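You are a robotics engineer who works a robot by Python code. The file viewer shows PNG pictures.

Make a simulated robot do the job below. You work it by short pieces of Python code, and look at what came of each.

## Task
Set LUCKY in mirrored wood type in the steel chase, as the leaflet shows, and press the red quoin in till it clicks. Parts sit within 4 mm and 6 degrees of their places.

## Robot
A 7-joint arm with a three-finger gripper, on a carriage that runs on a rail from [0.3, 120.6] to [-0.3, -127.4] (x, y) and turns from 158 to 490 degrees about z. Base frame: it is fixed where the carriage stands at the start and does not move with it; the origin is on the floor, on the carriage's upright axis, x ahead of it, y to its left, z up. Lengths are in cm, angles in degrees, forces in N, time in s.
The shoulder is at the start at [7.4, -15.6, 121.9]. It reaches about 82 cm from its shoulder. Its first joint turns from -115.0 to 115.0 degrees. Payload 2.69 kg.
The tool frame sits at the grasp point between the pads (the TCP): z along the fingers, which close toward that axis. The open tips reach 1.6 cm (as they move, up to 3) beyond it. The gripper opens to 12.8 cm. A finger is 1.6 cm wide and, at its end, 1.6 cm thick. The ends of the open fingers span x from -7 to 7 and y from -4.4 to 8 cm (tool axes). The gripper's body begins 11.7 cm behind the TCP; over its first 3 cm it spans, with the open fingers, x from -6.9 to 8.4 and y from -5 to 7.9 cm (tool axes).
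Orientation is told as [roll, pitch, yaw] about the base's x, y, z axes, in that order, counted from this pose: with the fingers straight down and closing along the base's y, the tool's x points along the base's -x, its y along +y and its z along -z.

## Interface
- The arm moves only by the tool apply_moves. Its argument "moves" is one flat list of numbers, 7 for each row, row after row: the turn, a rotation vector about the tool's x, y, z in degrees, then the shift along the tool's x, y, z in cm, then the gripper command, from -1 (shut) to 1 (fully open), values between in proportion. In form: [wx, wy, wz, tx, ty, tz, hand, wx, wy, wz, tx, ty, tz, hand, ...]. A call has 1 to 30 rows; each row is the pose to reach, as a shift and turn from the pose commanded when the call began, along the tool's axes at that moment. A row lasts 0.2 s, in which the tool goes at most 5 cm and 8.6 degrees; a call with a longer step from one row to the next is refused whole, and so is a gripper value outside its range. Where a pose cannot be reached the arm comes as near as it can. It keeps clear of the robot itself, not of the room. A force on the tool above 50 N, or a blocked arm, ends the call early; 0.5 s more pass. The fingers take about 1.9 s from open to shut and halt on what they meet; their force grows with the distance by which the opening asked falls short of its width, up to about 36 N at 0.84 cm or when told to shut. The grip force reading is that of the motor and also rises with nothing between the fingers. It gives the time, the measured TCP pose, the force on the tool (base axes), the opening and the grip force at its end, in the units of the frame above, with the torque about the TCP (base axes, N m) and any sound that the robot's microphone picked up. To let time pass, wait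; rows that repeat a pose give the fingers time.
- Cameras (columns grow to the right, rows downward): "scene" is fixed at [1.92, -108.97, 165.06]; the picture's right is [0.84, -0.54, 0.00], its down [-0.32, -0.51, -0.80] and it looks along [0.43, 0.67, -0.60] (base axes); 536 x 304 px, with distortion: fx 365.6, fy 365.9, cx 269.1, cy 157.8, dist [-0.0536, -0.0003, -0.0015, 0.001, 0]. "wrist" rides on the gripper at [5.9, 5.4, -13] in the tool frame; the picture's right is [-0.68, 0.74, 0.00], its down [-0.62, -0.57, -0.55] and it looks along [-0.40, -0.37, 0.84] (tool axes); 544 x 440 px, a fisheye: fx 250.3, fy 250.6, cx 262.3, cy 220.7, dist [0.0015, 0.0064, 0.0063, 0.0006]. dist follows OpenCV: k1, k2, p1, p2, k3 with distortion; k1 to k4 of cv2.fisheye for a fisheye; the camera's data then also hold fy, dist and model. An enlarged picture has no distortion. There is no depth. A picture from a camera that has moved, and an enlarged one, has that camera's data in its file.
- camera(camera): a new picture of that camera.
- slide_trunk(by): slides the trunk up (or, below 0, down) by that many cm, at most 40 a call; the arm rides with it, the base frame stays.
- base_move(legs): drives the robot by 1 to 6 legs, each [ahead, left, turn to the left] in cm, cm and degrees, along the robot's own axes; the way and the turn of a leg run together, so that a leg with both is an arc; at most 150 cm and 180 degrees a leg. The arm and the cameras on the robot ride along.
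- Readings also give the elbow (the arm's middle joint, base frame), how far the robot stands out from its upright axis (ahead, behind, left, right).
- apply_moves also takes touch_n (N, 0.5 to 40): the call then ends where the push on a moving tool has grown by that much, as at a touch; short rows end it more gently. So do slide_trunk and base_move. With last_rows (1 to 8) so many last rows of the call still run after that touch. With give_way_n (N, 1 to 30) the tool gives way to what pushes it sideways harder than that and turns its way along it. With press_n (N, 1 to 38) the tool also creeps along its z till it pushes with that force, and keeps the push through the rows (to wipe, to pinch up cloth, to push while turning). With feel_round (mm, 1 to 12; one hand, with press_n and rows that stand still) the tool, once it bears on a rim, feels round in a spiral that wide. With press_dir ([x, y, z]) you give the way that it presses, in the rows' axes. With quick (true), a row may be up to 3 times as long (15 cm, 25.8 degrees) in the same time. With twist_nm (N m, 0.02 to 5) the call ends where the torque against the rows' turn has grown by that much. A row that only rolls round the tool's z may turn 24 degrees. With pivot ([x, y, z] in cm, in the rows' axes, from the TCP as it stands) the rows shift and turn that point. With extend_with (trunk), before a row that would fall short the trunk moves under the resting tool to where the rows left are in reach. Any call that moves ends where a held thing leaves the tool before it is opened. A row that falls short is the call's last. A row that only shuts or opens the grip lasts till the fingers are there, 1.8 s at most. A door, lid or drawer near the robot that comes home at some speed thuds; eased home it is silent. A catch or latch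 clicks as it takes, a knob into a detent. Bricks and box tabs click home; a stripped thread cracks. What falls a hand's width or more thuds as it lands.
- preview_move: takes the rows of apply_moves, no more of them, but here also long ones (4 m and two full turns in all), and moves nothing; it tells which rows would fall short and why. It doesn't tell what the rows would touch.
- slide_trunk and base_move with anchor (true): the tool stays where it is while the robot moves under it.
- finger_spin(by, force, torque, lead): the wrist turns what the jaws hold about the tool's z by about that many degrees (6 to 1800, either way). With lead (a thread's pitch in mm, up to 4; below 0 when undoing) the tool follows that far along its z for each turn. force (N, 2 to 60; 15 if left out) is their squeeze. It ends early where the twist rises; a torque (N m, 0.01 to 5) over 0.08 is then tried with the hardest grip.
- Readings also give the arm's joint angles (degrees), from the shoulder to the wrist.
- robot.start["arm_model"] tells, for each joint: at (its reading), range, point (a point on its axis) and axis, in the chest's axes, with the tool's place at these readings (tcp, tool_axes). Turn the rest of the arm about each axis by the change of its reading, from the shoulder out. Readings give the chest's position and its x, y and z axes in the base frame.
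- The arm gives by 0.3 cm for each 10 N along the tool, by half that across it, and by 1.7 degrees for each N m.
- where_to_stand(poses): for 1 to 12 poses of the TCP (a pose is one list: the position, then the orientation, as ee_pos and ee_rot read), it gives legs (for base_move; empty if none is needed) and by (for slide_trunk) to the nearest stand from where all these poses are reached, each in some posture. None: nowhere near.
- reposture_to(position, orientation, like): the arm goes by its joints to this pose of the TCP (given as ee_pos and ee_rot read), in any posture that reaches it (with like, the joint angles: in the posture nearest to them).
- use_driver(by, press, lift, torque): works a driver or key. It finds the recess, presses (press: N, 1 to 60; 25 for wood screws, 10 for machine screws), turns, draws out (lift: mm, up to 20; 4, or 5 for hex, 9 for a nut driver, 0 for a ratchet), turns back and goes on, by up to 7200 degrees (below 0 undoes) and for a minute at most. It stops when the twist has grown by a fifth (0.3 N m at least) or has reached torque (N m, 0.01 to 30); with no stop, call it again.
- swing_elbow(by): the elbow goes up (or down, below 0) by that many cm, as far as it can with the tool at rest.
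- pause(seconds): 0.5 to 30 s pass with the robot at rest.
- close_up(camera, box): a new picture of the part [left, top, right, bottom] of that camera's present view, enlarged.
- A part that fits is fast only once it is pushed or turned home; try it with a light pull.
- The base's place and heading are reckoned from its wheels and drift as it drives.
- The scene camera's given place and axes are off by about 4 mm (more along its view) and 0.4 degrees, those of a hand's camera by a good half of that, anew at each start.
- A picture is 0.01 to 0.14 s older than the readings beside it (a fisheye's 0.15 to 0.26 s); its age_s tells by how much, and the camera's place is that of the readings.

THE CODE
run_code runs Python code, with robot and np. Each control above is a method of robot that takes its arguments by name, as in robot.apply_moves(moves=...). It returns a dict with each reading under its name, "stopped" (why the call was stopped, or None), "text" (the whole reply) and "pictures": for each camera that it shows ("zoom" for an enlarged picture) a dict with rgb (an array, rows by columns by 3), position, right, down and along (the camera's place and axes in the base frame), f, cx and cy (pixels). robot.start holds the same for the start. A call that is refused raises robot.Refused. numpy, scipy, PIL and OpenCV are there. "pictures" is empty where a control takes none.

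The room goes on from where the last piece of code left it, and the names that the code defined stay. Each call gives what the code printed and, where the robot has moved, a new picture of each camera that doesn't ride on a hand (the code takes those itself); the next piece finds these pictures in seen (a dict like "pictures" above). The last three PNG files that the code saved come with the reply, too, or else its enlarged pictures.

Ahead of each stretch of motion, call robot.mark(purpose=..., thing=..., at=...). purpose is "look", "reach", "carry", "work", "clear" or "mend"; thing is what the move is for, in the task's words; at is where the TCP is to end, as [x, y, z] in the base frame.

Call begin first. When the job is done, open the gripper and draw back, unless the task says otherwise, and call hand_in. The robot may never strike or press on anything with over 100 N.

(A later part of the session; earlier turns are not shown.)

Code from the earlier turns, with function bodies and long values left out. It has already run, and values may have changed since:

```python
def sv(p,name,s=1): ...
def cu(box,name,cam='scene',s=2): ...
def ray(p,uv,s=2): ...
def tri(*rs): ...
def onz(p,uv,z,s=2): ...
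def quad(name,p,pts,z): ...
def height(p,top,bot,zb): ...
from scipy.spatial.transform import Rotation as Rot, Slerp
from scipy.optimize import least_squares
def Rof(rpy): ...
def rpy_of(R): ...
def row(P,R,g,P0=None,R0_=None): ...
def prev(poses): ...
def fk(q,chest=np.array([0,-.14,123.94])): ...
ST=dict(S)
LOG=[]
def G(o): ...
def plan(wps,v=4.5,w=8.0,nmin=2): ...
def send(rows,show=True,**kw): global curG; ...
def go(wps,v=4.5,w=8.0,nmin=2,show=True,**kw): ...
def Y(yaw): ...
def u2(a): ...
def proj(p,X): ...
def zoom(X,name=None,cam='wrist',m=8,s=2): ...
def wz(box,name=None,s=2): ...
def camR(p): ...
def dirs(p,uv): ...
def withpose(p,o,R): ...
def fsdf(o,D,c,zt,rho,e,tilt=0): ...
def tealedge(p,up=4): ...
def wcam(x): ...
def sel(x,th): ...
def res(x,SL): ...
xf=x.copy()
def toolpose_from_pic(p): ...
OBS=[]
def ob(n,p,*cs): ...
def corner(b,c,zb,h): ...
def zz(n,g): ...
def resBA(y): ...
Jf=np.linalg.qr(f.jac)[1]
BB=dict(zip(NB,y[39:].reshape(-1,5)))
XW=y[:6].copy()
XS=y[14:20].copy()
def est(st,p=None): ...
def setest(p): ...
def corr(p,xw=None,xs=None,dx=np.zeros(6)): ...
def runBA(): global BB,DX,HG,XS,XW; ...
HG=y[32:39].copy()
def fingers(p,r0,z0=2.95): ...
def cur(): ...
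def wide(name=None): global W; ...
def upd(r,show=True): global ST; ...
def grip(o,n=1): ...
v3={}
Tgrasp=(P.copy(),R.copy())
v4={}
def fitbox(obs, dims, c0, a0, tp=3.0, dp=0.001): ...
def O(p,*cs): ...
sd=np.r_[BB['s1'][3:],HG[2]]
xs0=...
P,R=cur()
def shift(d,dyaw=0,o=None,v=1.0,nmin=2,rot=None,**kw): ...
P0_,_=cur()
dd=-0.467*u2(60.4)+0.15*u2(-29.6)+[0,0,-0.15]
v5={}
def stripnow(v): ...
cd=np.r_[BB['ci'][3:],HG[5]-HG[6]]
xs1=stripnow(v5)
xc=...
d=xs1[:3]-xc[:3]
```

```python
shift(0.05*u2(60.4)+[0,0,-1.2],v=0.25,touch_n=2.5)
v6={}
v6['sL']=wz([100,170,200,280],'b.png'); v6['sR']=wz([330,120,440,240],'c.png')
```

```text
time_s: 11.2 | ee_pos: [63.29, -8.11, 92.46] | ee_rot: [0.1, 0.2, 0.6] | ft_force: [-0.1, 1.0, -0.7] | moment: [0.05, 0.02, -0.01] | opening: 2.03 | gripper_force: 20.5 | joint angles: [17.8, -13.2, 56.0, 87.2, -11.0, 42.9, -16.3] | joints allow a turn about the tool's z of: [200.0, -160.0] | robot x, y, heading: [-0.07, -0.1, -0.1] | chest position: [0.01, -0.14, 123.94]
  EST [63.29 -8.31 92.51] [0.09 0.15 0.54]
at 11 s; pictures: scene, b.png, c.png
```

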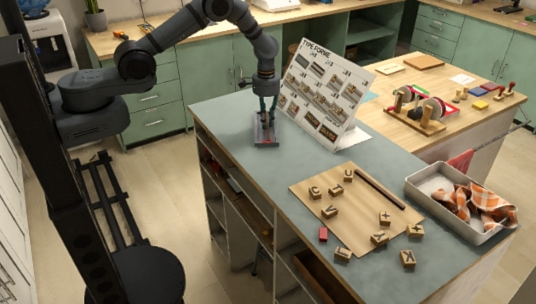

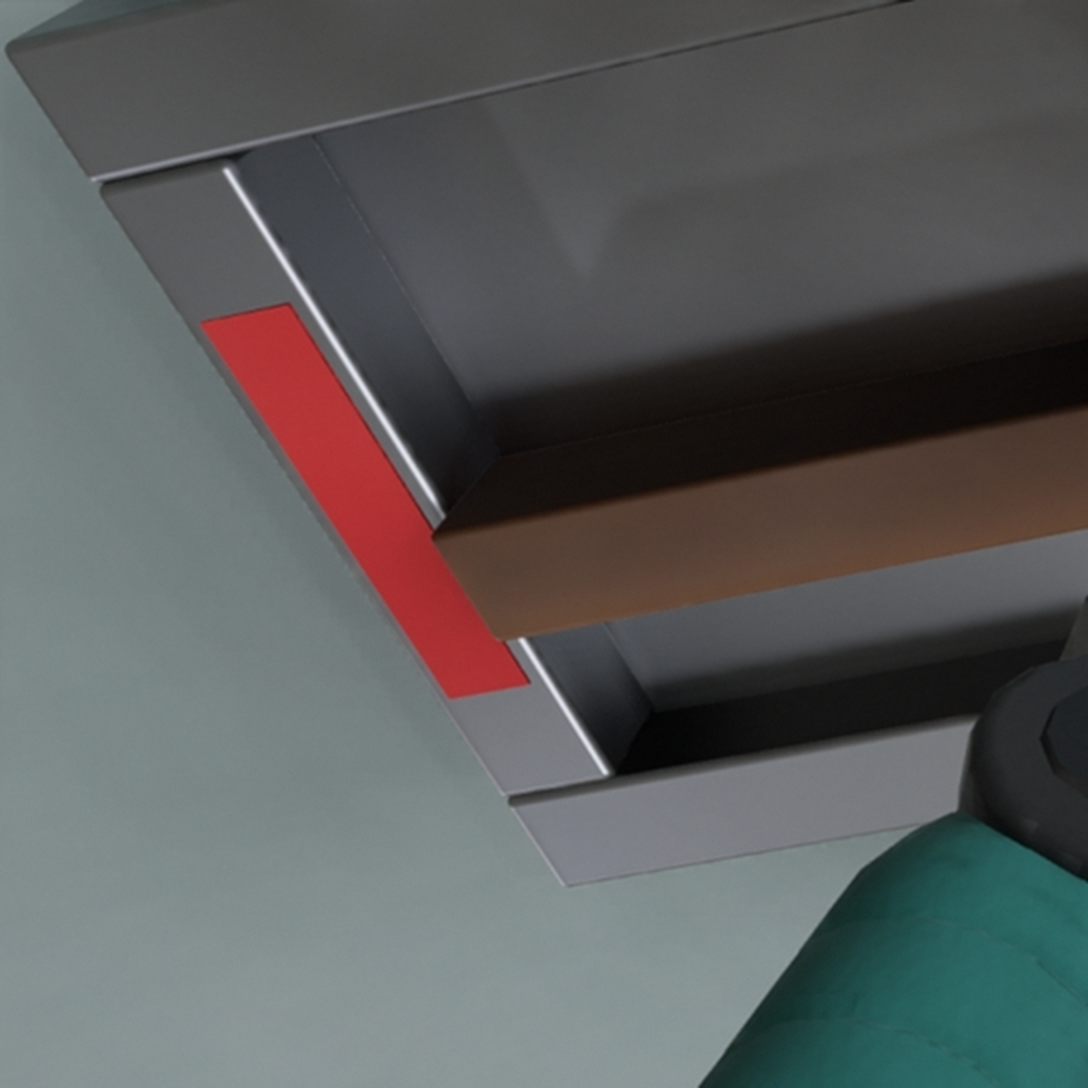

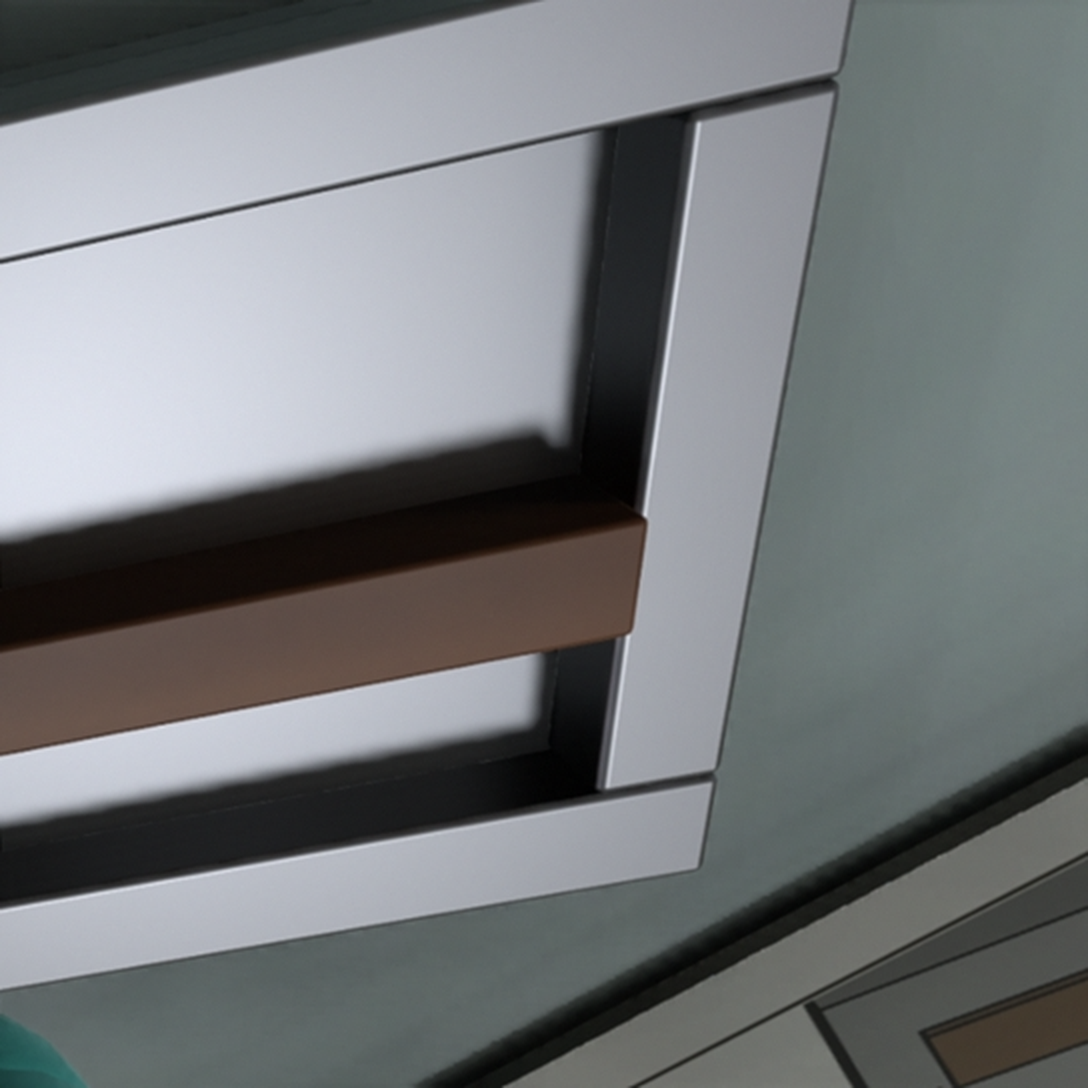

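```python
xs1=stripnow(v6); print('now',xs1)
oc=O(v6['sL'],(-1,-1,1,614,776),(-1,-1,0,651,713),(-1,1,1,229,157))+O(v6['sR'],(1,1,1,690,111),(1,-1,1,596,792),(1,-1,0,549,750))
xc=fitbox(oc,cd,[63,-8,90],60,tp=.15); print('chase',xc)
d=xs1[:3]-xc[:3]; print('along',d@u2(xc[3]),'across',d@u2(xc[3]-90),'z',d[2])
ob('ci',v6['sL'],*[c for p,c in oc[:3]]);ob('ci',v6['sR'],*[c for p,c in oc[3:]])
ob('co',v6['sL'],(-1,1,1,4,48),(-1,-1,1,563,887));ob('co',v6['sR'],(1,-1,1,702,867))
```

```text
rms px 0.46
now [  63.65   -8.47   90.58 -119.4    -0.16    0.13   20.6     1.14    1.25]
  rms px 0.68
chase [63.06 -8.09 90.16 60.41  0.01 -0.03 20.76  6.44  0.96]
along -0.04197593860666429 across 0.709282889144399 z 0.41592144607118087
at 11 s; pictures: none, as the robot has not moved
```

```python
def rel(steps,**kw):
    # steps: (base-frame shift from the call's start, opening[, base rotvec deg])
    P,R=cur(); rows=[]
    for s in steps:
        R2=R if len(s)<3 else Rot.from_rotvec(np.radians(s[2])).as_matrix()@R
        rows.append(row(P+np.array(s[0],float),R2,G(s[1]),P,R))
    return send(rows,**kw)
Z=np.array([0,0,1.]); ev=u2(60.41-90)
rel([(-.1*Z,1.4),(-.16*Z,1.4),(-.16*Z,2.6),(.4*Z,2.6),(.95*Z,2.6)])
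P,R=cur()
robot.mark(purpose='work',thing='first furniture strip',at=[float(v) for v in P+3.2*ev-1.1*Z])
rel([(0*Z,7.2),(.4*ev,7.2),(.8*ev-.15*Z,7.2),(1.0*ev-.7*Z,7.2),(1.1*ev-1.1*Z,7.2)])
wide('a.png'); v7=wz([170,120,350,290],'b.png'); print(fingers(v7,4.4,2.85).round(3).tolist())
```

```text
time_s: 12.8 | ee_pos: [63.39, -8.22, 93.53] | ee_rot: [0.1, 0.1, 0.1] | ft_force: [0.3, -0.5, 0.1] | moment: [-0.01, 0.04, -0.01] | opening: 2.55 | gripper_force: 0.1 | joint angles: [17.8, -13.2, 54.4, 87.6, -11.4, 44.2, -16.2] | joints allow a turn about the tool's z of: [200.0, -160.0] | robot x, y, heading: [-0.07, -0.1, -0.1] | chest position: [-0.0, -0.14, 123.94]
  EST [63.33 -8.29 93.61] [0.06 0.04 0.12]
time_s: 15.0 | ee_pos: [64.17, -8.76, 92.43] | ee_rot: [0.1, 0.2, 0.2] | ft_force: [-0.2, -0.5, -0.4] | moment: [0.01, -0.01, -0.01] | opening: 7.17 | gripper_force: 0.0 | joint angles: [17.7, -12.3, 57.5, 83.8, -11.7, 45.2, -17.2] | joints allow a turn about the tool's z of: [200.0, -160.0] | robot x, y, heading: [-0.07, -0.1, -0.1] | chest position: [0.03, -0.14, 123.94]
  EST [64.12 -8.9  92.43] [0.09 0.2  0.1 ]
[[4.39, 2.863, -0.012, 33.0], [4.4, 2.85, -0.01, 0.0], [4.37, 2.84, -0.013, 116.0]]
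at 15 s; pictures: scene, a.png, b.png
```

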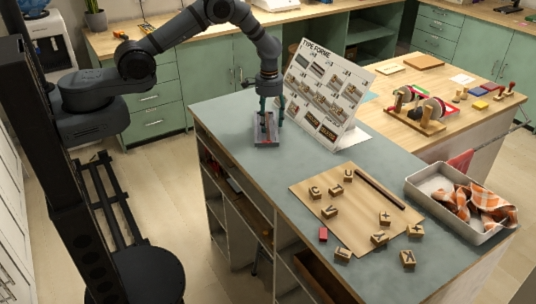

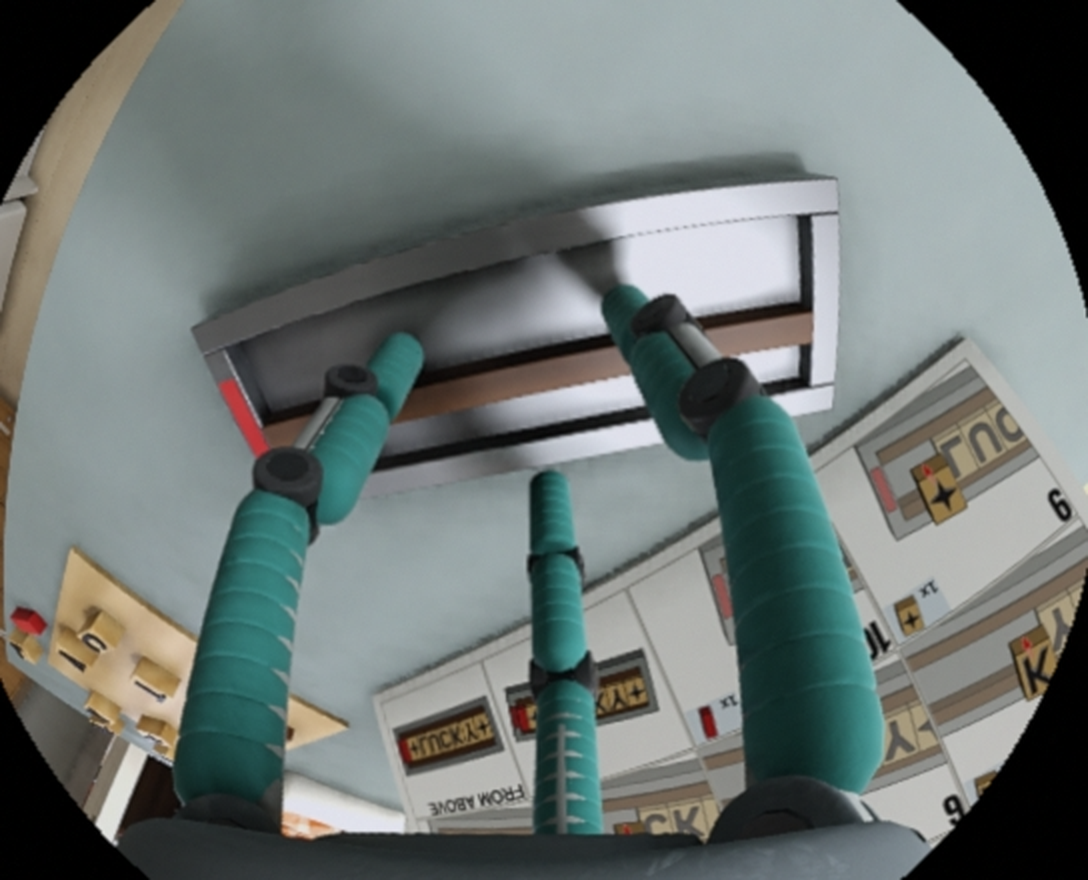

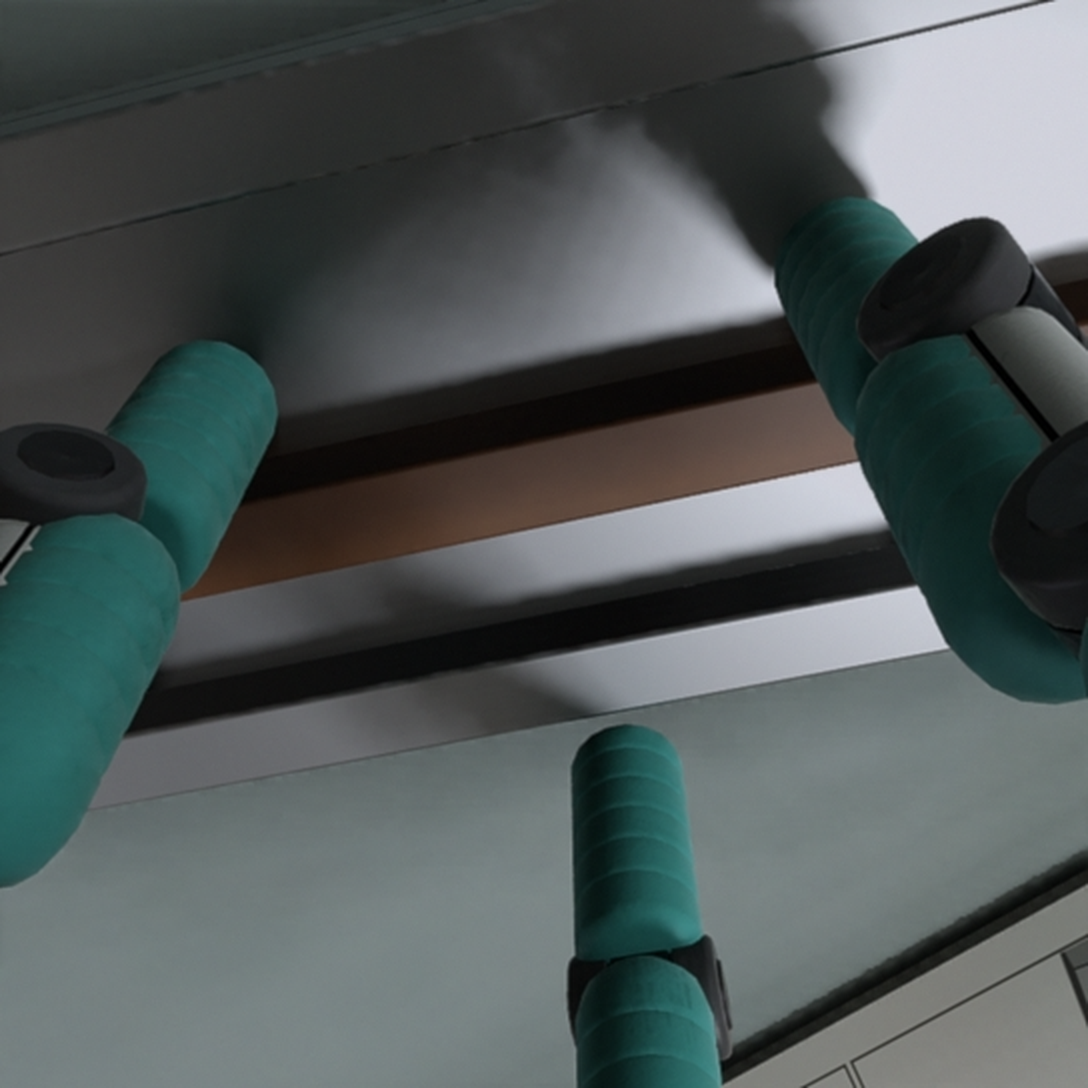

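```python
rel([(s*ev,7.2,[0,0,.25]) for s in (.5,1,1.5,1.8,1.95,2.05,2.12,2.19,2.26,2.33,2.4,2.47)],touch_n=3)
wide('a.png'); v8={}; v8['sR']=wz([330,110,440,230],'b.png'); v8['sL']=wz([95,160,195,270],'c.png')
```

```text
time_s: 17.8 | ee_pos: [66.13, -9.73, 92.58] | ee_rot: [0.0, 0.0, 0.6] | ft_force: [-0.7, 0.2, 0.2] | moment: [0.03, 0.01, -0.01] | opening: 7.17 | gripper_force: 0.3 | joint angles: [17.3, -10.8, 60.9, 75.2, -13.4, 51.4, -20.6] | joints allow a turn about the tool's z of: [200.0, -150.0] | robot x, y, heading: [-0.07, -0.1, -0.1] | chest position: [-0.0, -0.13, 123.94] | stopped in row 11: the force on the tool changed by as much as was asked; the commanded pose now lies on the row's line, as far along as the tool got
  EST [66.13 -9.83 92.51] [0.09 0.13 0.56]
at 18 s; pictures: scene, a.png, b.png, c.png
```

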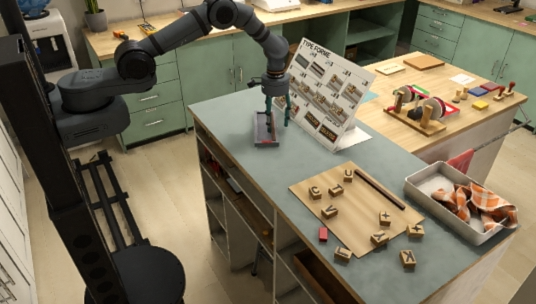

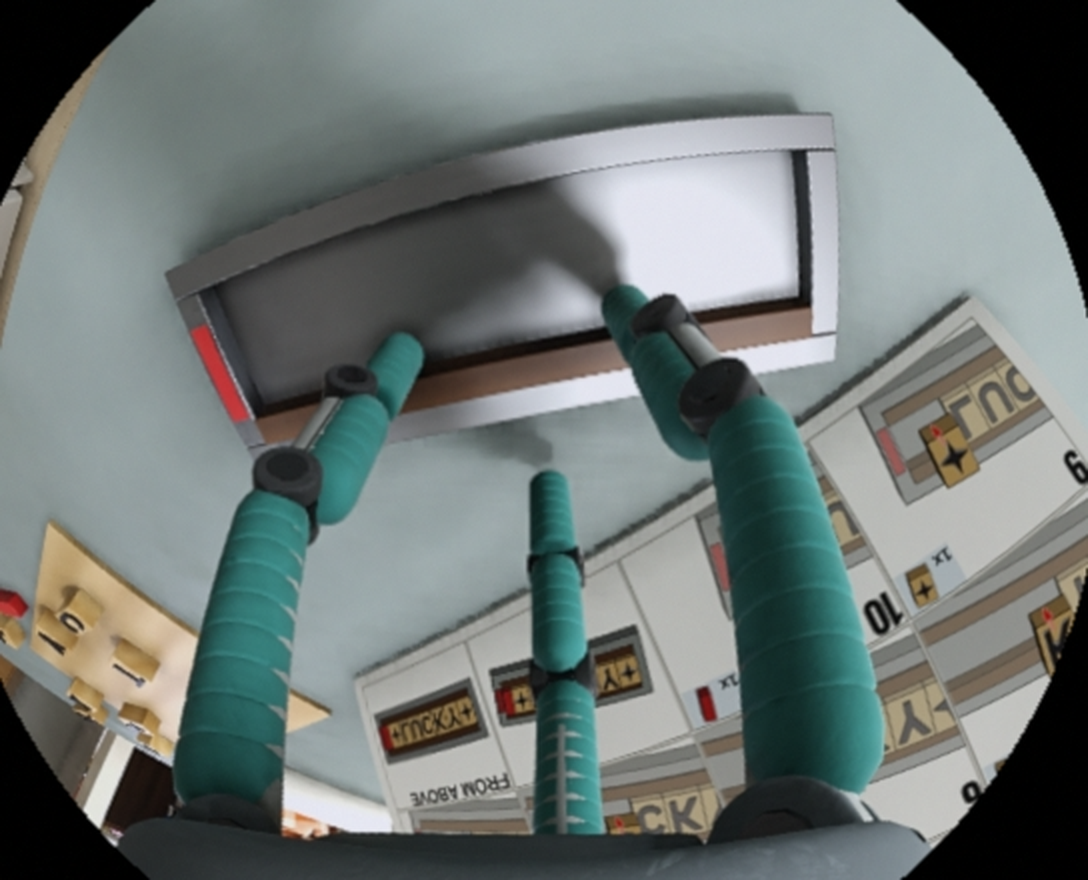

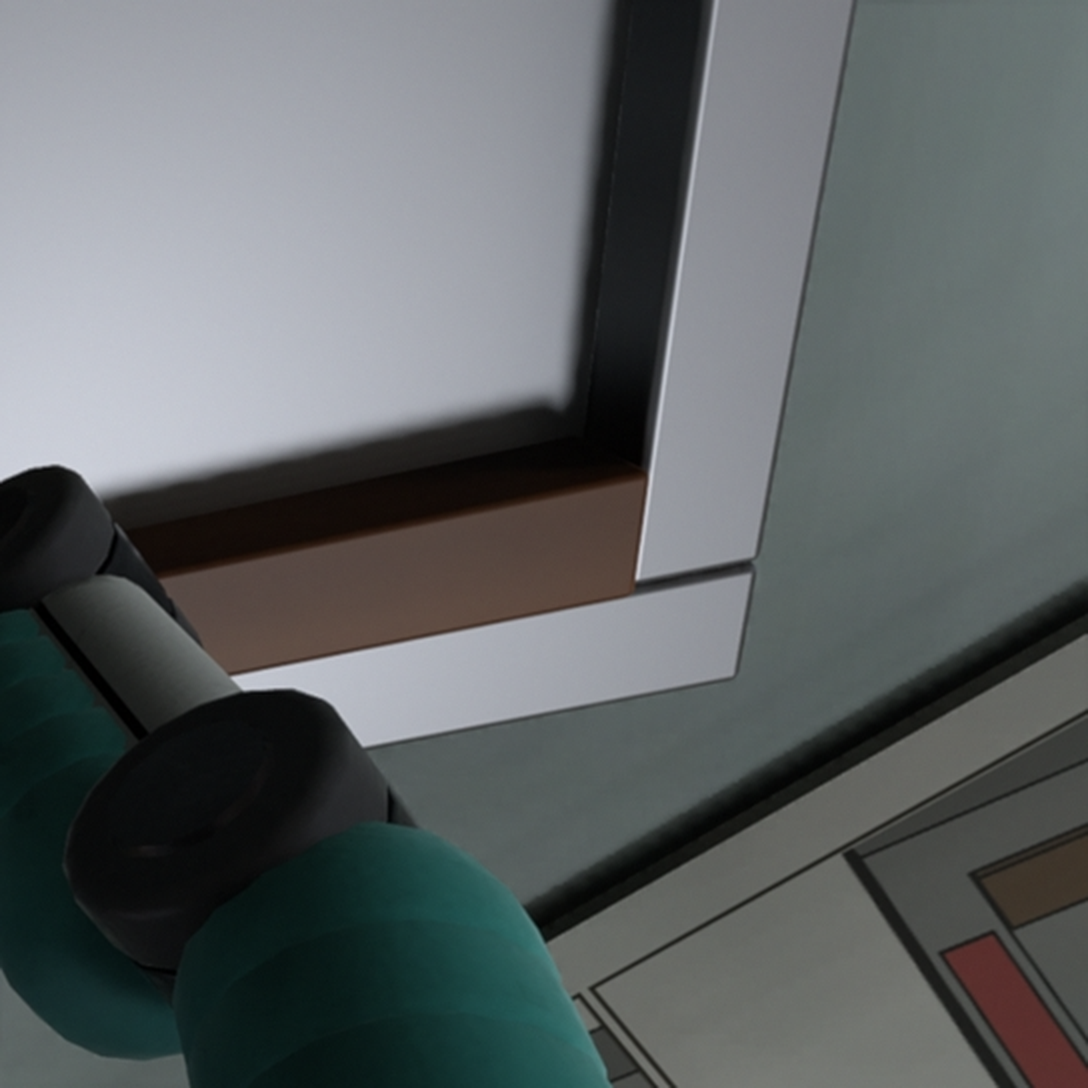

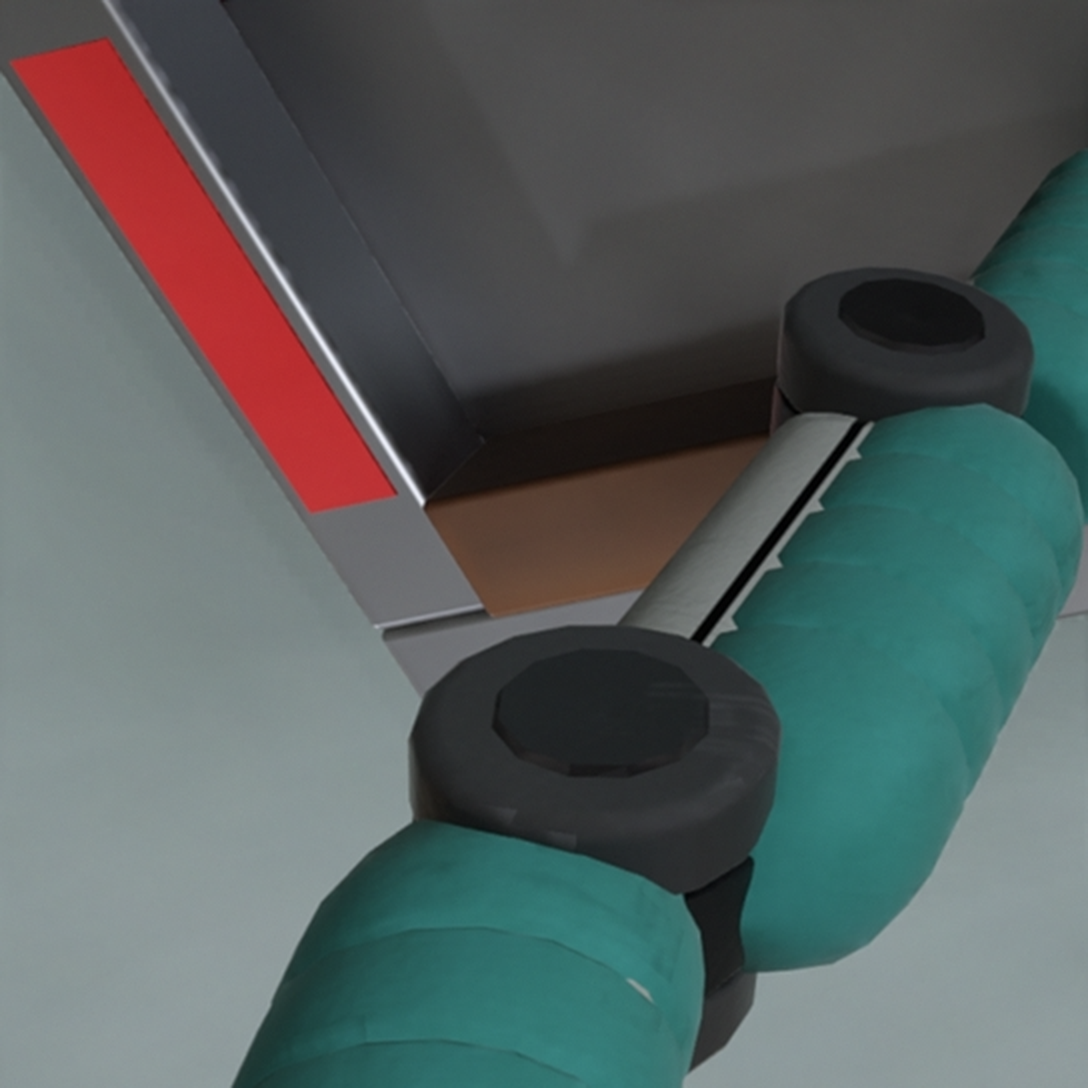

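```python
zc_=90.17
for p,a,b_ in ((v8['sR'],(634,595),(755,561)),(v8['sL'],(492,618),(376,630))):
    q=corr(p); print('gap',(onz(q,b_,zc_)-onz(q,a,zc_+.28))@ev)
def base(dy):
    h=np.radians(ST['robot x, y, heading'][2])
    return upd(robot.base_move(legs=[[0.0,float(dy),0.0]]))
def lean(R,deg,azim=0):
    # fingers point toward azim by deg
    return Rot.from_rotvec(np.radians(deg)*u2(azim-90)).as_matrix()@R
P,R=cur()
robot.mark(purpose='clear',thing='first furniture strip',at=[68.5,-8.0,99.0])
go([(P-.25*ev+1.5*Z,R,7.2),([68.5,-8,99],lean(Y(-30),3),3.8)])
robot.mark(purpose='reach',thing='second furniture strip',at=[74.3,-56.6,92.0])
base(-50)
wide('a.png')
```

```text
gap 0.03723996142840362
gap 0.03149437526044413
time_s: 19.4 | ee_pos: [68.4, -7.98, 98.94] | ee_rot: [1.5, -2.9, -30.0] | ft_force: [-0.4, 0.6, 0.3] | moment: [-0.01, -0.01, -0.02] | opening: 3.8 | gripper_force: 0.0 | joint angles: [12.5, -6.8, 53.2, 74.4, -15.1, 57.5, 8.8] | joints allow a turn about the tool's z of: [170.0, -180.0] | robot x, y, heading: [-0.07, -0.1, -0.1] | chest position: [0.03, -0.13, 123.94]
  EST [68.42 -8.08 98.97] [  1.47  -2.88 -30.  ]
time_s: 22.7 | ee_pos: [68.35, -57.14, 98.99] | ee_rot: [1.6, -3.0, -29.4] | ft_force: [-0.4, -0.9, 0.8] | moment: [0.0, -0.05, -0.03] | opening: 3.8 | gripper_force: 0.0 | joint angles: [12.6, -6.9, 53.0, 74.6, -15.0, 57.3, 8.7] | robot x, y, heading: [-0.18, -49.49, 0.7] | chest position: [-0.17, -49.69, 123.96]
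  EST [ 68.3  -57.2   99.02] [  1.57  -2.99 -29.39]
at 23 s; pictures: scene, a.png
```

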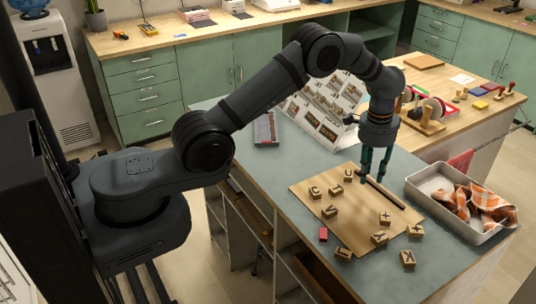

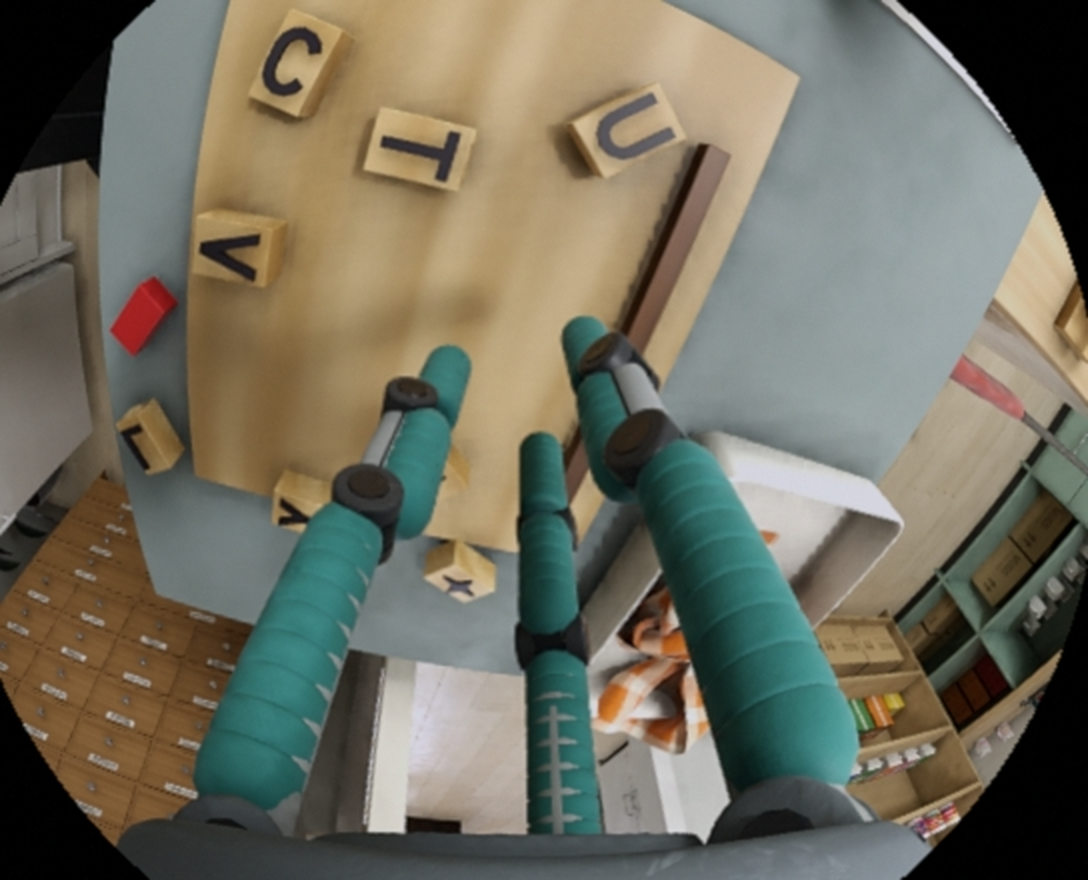

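```python
v9={}
v9['U']=wz([275,20,405,130],'a.png'); v9['CTV']=wz([90,0,245,150],'b.png'); v9['S2']=wz([190,240,275,320],'c.png'); v9['LQ']=wz([45,130,115,245])
```

```text
at 23 s; pictures: a.png, b.png, c.png
```

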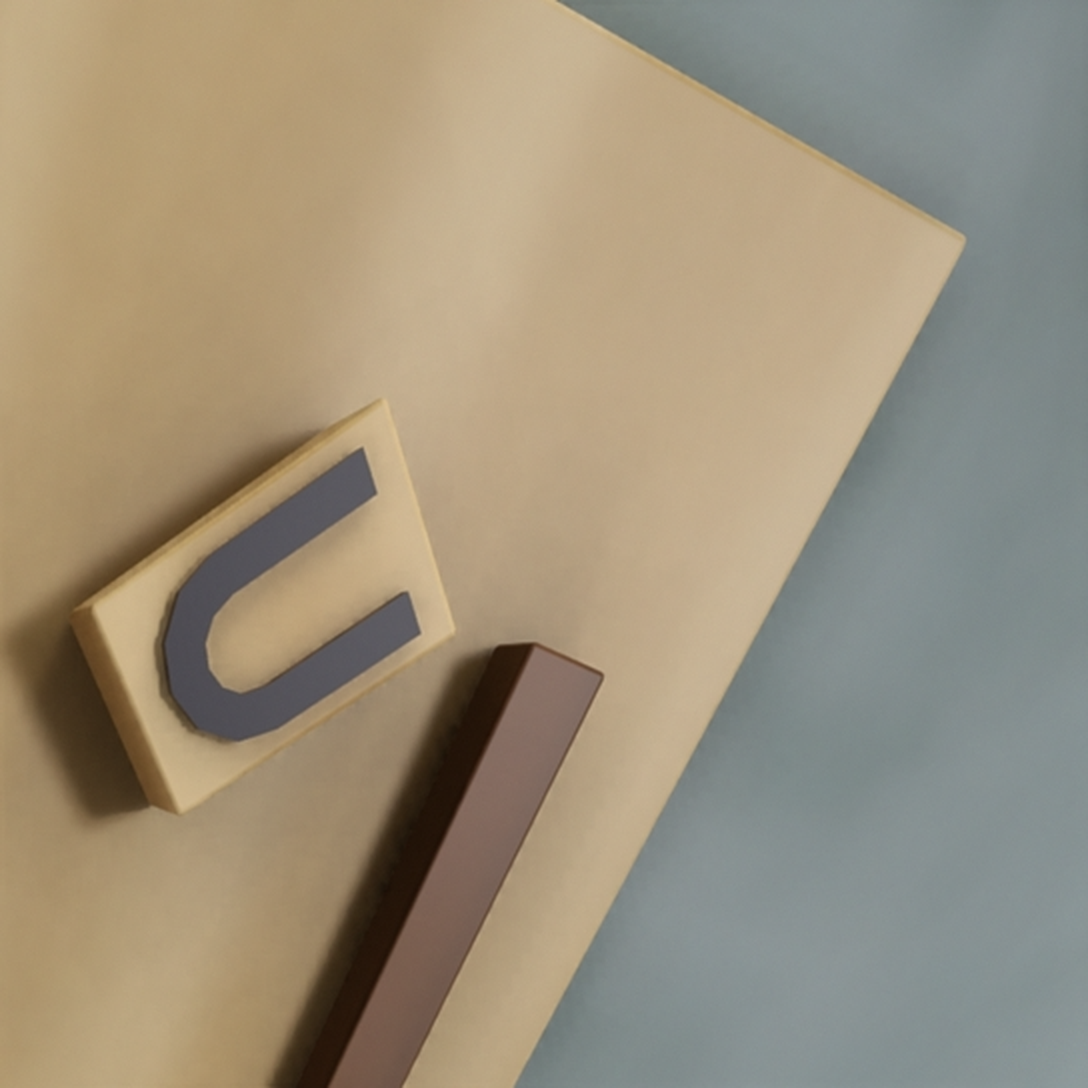

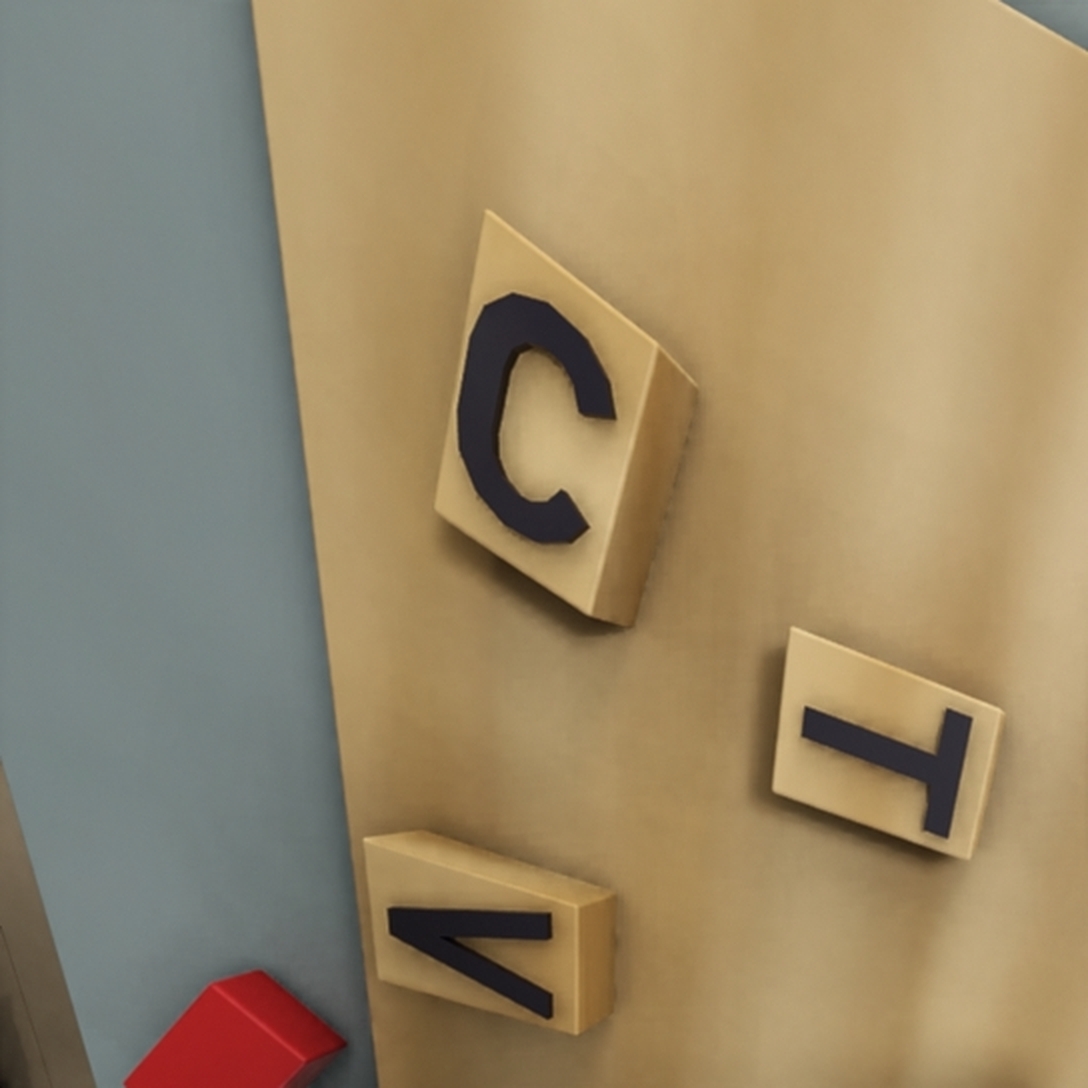

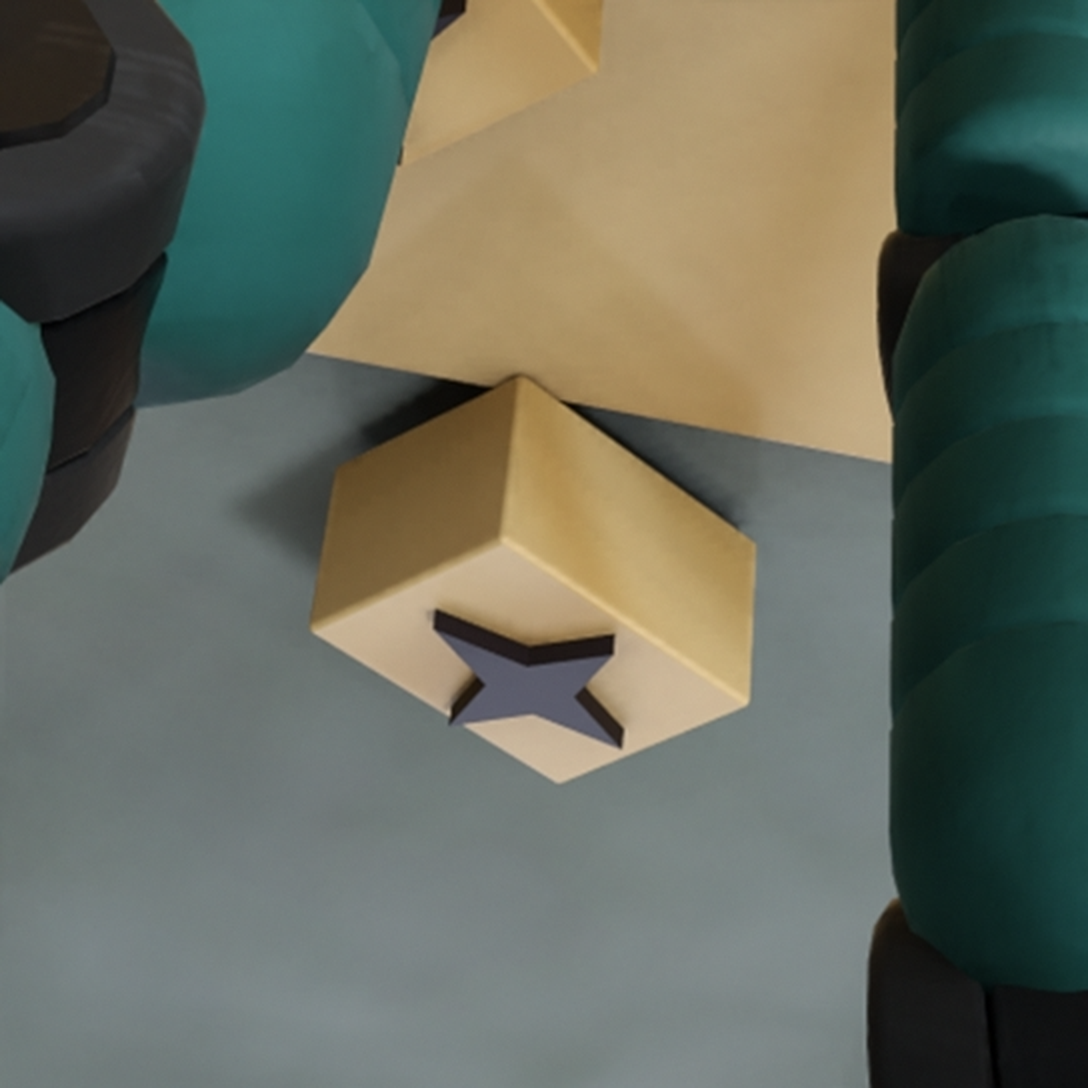

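```python
ob('U',v9['U'],(1,1,1,386,398),(1,-1,1,456,632),(-1,-1,1,179,814),(-1,1,1,90,605))
ob('s2',v9['U'],(1,1,1,535,642),(1,-1,1,605,674),(1,1,0,496,647)); ob('bd',v9['U'],(1,-1,1,966,238))
ob('C',v9['CTV'],(1,1,1,487,209),(1,-1,1,657,343),(-1,-1,1,589,615),(-1,1,1,434,510),(-1,-1,0,632,627))
ob('T',v9['CTV'],(-1,1,1,791,626),(1,1,1,1001,712),(1,-1,1,969,859),(-1,-1,1,772,790))
ob('V',v9['CTV'],(-1,1,1,363,838),(1,1,1,579,905),(1,-1,1,578,1035),(-1,-1,1,378,978),(1,1,0,615,892))
FREE0=len(LOG)-1
def runBA():
    global XW,XS,BB,HG,DX
    sts=sorted({p['st'] for _,p,_,_ in OBS if p['cam']=='wrist'}); ns=len(sts); NB=list(BB)
    def un(y): return y[:14],y[14:20],y[20:27],dict(zip(sts,y[27:27+6*ns].reshape(-1,6))),dict(zip(NB,y[27+6*ns:].reshape(-1,5)))
    def rf(y):
        xw,xs,g,dx,Bs=un(y);rs=[];cc={}
        for n,p,c,uv in OBS:
            if id(p) not in cc: cc[id(p)]=corr(p,xw,xs,dx.get(p.get('st'),np.zeros(6)))
            rs.append((proj(cc[id(p)],corner(Bs[n],c,*zz(n,g)))[0]-uv)/0.6)
        rs+=[Jf@(xw-xf)*0.7,xs[:3]/.6,xs[3:]/.4]+[d/(np.array([.05,.05,.05,.07,.07,.07]) if k<FREE0 else np.array([2,2,.06,.08,.08,2])) for k,d in dx.items()]
        return np.concatenate(rs)
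    fb=least_squares(rf,np.r_[XW,xf[6:],XS,HG,np.zeros(6*ns),np.concatenate([BB[n] for n in NB])],loss='soft_l1',x_scale=.1)
    xw,XS,HG,DX,BB=un(fb.x);XW=xw[:6]
    print('wrist',xw,'\nscene',XS,'\nheights',HG.round(3).tolist());[print(k,v) for k,v in DX.items()];[print(k,v) for k,v in BB.items()]
    e=np.linalg.norm(fb.fun[:2*len(OBS)].reshape(-1,2),axis=1)*.6; print(np.sqrt(np.mean(e**2)),[(int(i),OBS[i][0],OBS[i][2],round(float(e[i]),1)) for i in np.argsort(-e)[:6]])
runBA()
```

```text
wrist [-0.18 -0.16  0.16  0.39  0.03  0.01  0.79  0.28  7.21  1.59 -0.    3.28  2.99 -0.02] 
scene [-0.81 -0.88 -0.24 -0.3  -0.49 -0.35] 
heights [88.265, 0.539, 1.252, 2.004, 1.468, 1.896, 0.95]
-1 [ 0.03 -0.02  0.01 -0.07 -0.07 -0.09]
0 [-0.02 -0.02 -0.02  0.02  0.18  0.07]
1 [-0.05  0.02  0.16  0.    0.01 -0.02]
3 [ 0.01  0.04 -0.04 -0.03  0.01 -0.01]
5 [ 0.02 -0.01  0.01 -0.01 -0.01  0.01]
10 [-0.16  0.11 -0.01  0.03  0.   -0.03]
s1 [ 53.89 -30.58 -50.93  20.6    1.14]
s2 [ 74.08 -56.63  89.9   20.64   1.12]
C [ 56.08 -48.03  75.8    3.92   2.51]
U [ 69.91 -47.26  48.72   3.93   2.63]
T [ 62.14 -50.63  -0.13   3.92   2.62]
V [ 54.67 -56.56  -0.06   3.92   2.72]
S1 [ 66.16 -66.86  47.14   3.94   2.76]
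Y [ 59.58 -71.33 176.57   3.85   2.75]
K [ 61.09 -79.71  58.14   3.96   2.86]
L [ 48.22 -69.82 -58.99   3.93   2.32]
Q [ 48.29 -61.74  52.58   3.94   2.15]
co [63.11 -8.1  60.43 23.08  8.78]
ci [63.09 -8.1  60.41 20.76  6.44]
bd [ 64.09 -56.61  89.85  31.8   25.77]
0.6957691721493242 [(136, 's1', (-1, -1, 0), 1.7), (130, 'bd', (1, -1, 1), 1.6), (129, 'bd', (1, 1, 1), 1.5), (146, 'ci', (1, 1, 1), 1.5), (98, 'Q', (-1, -1, 1), 1.5), (152, 'ci', (1, 1, 1), 1.4)]
at 23 s; pictures: none, as the robot has not moved
```

```python
Rg=lean(Y(-30.05),5); top=np.array([74.24,-56.74,90.06]); tg=top-Rg@(0.42*u2(-30)+[0,0,1.93]); print(tg)
go([(tg+[-1.5,0,4.0],Rg,3.8),(tg+[0,0,.5],Rg,3.6)],v=2.5)
wide('a.png'); v10={}; v10['n']=wz([240,0,360,130],'b.png'); v10['f']=wz([190,150,320,300],'c.png')
```

```text
[ 74.49 -56.74  92.02]
time_s: 24.2 | ee_pos: [74.4, -56.83, 92.49] | ee_rot: [2.3, -4.3, -30.1] | ft_force: [0.9, -0.5, 0.1] | moment: [0.04, -0.03, -0.04] | opening: 3.8 | gripper_force: 0.1 | joint angles: [9.4, -3.7, 74.5, 43.3, -18.1, 67.2, 6.2] | joints allow a turn about the tool's z of: [180.0, -180.0] | robot x, y, heading: [-0.19, -49.51, 0.8] | chest position: [-0.14, -49.69, 123.96]
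  EST [ 74.41 -56.91  92.58] [  2.3   -4.34 -30.07]
at 24 s; pictures: scene, a.png, b.png, c.png
```

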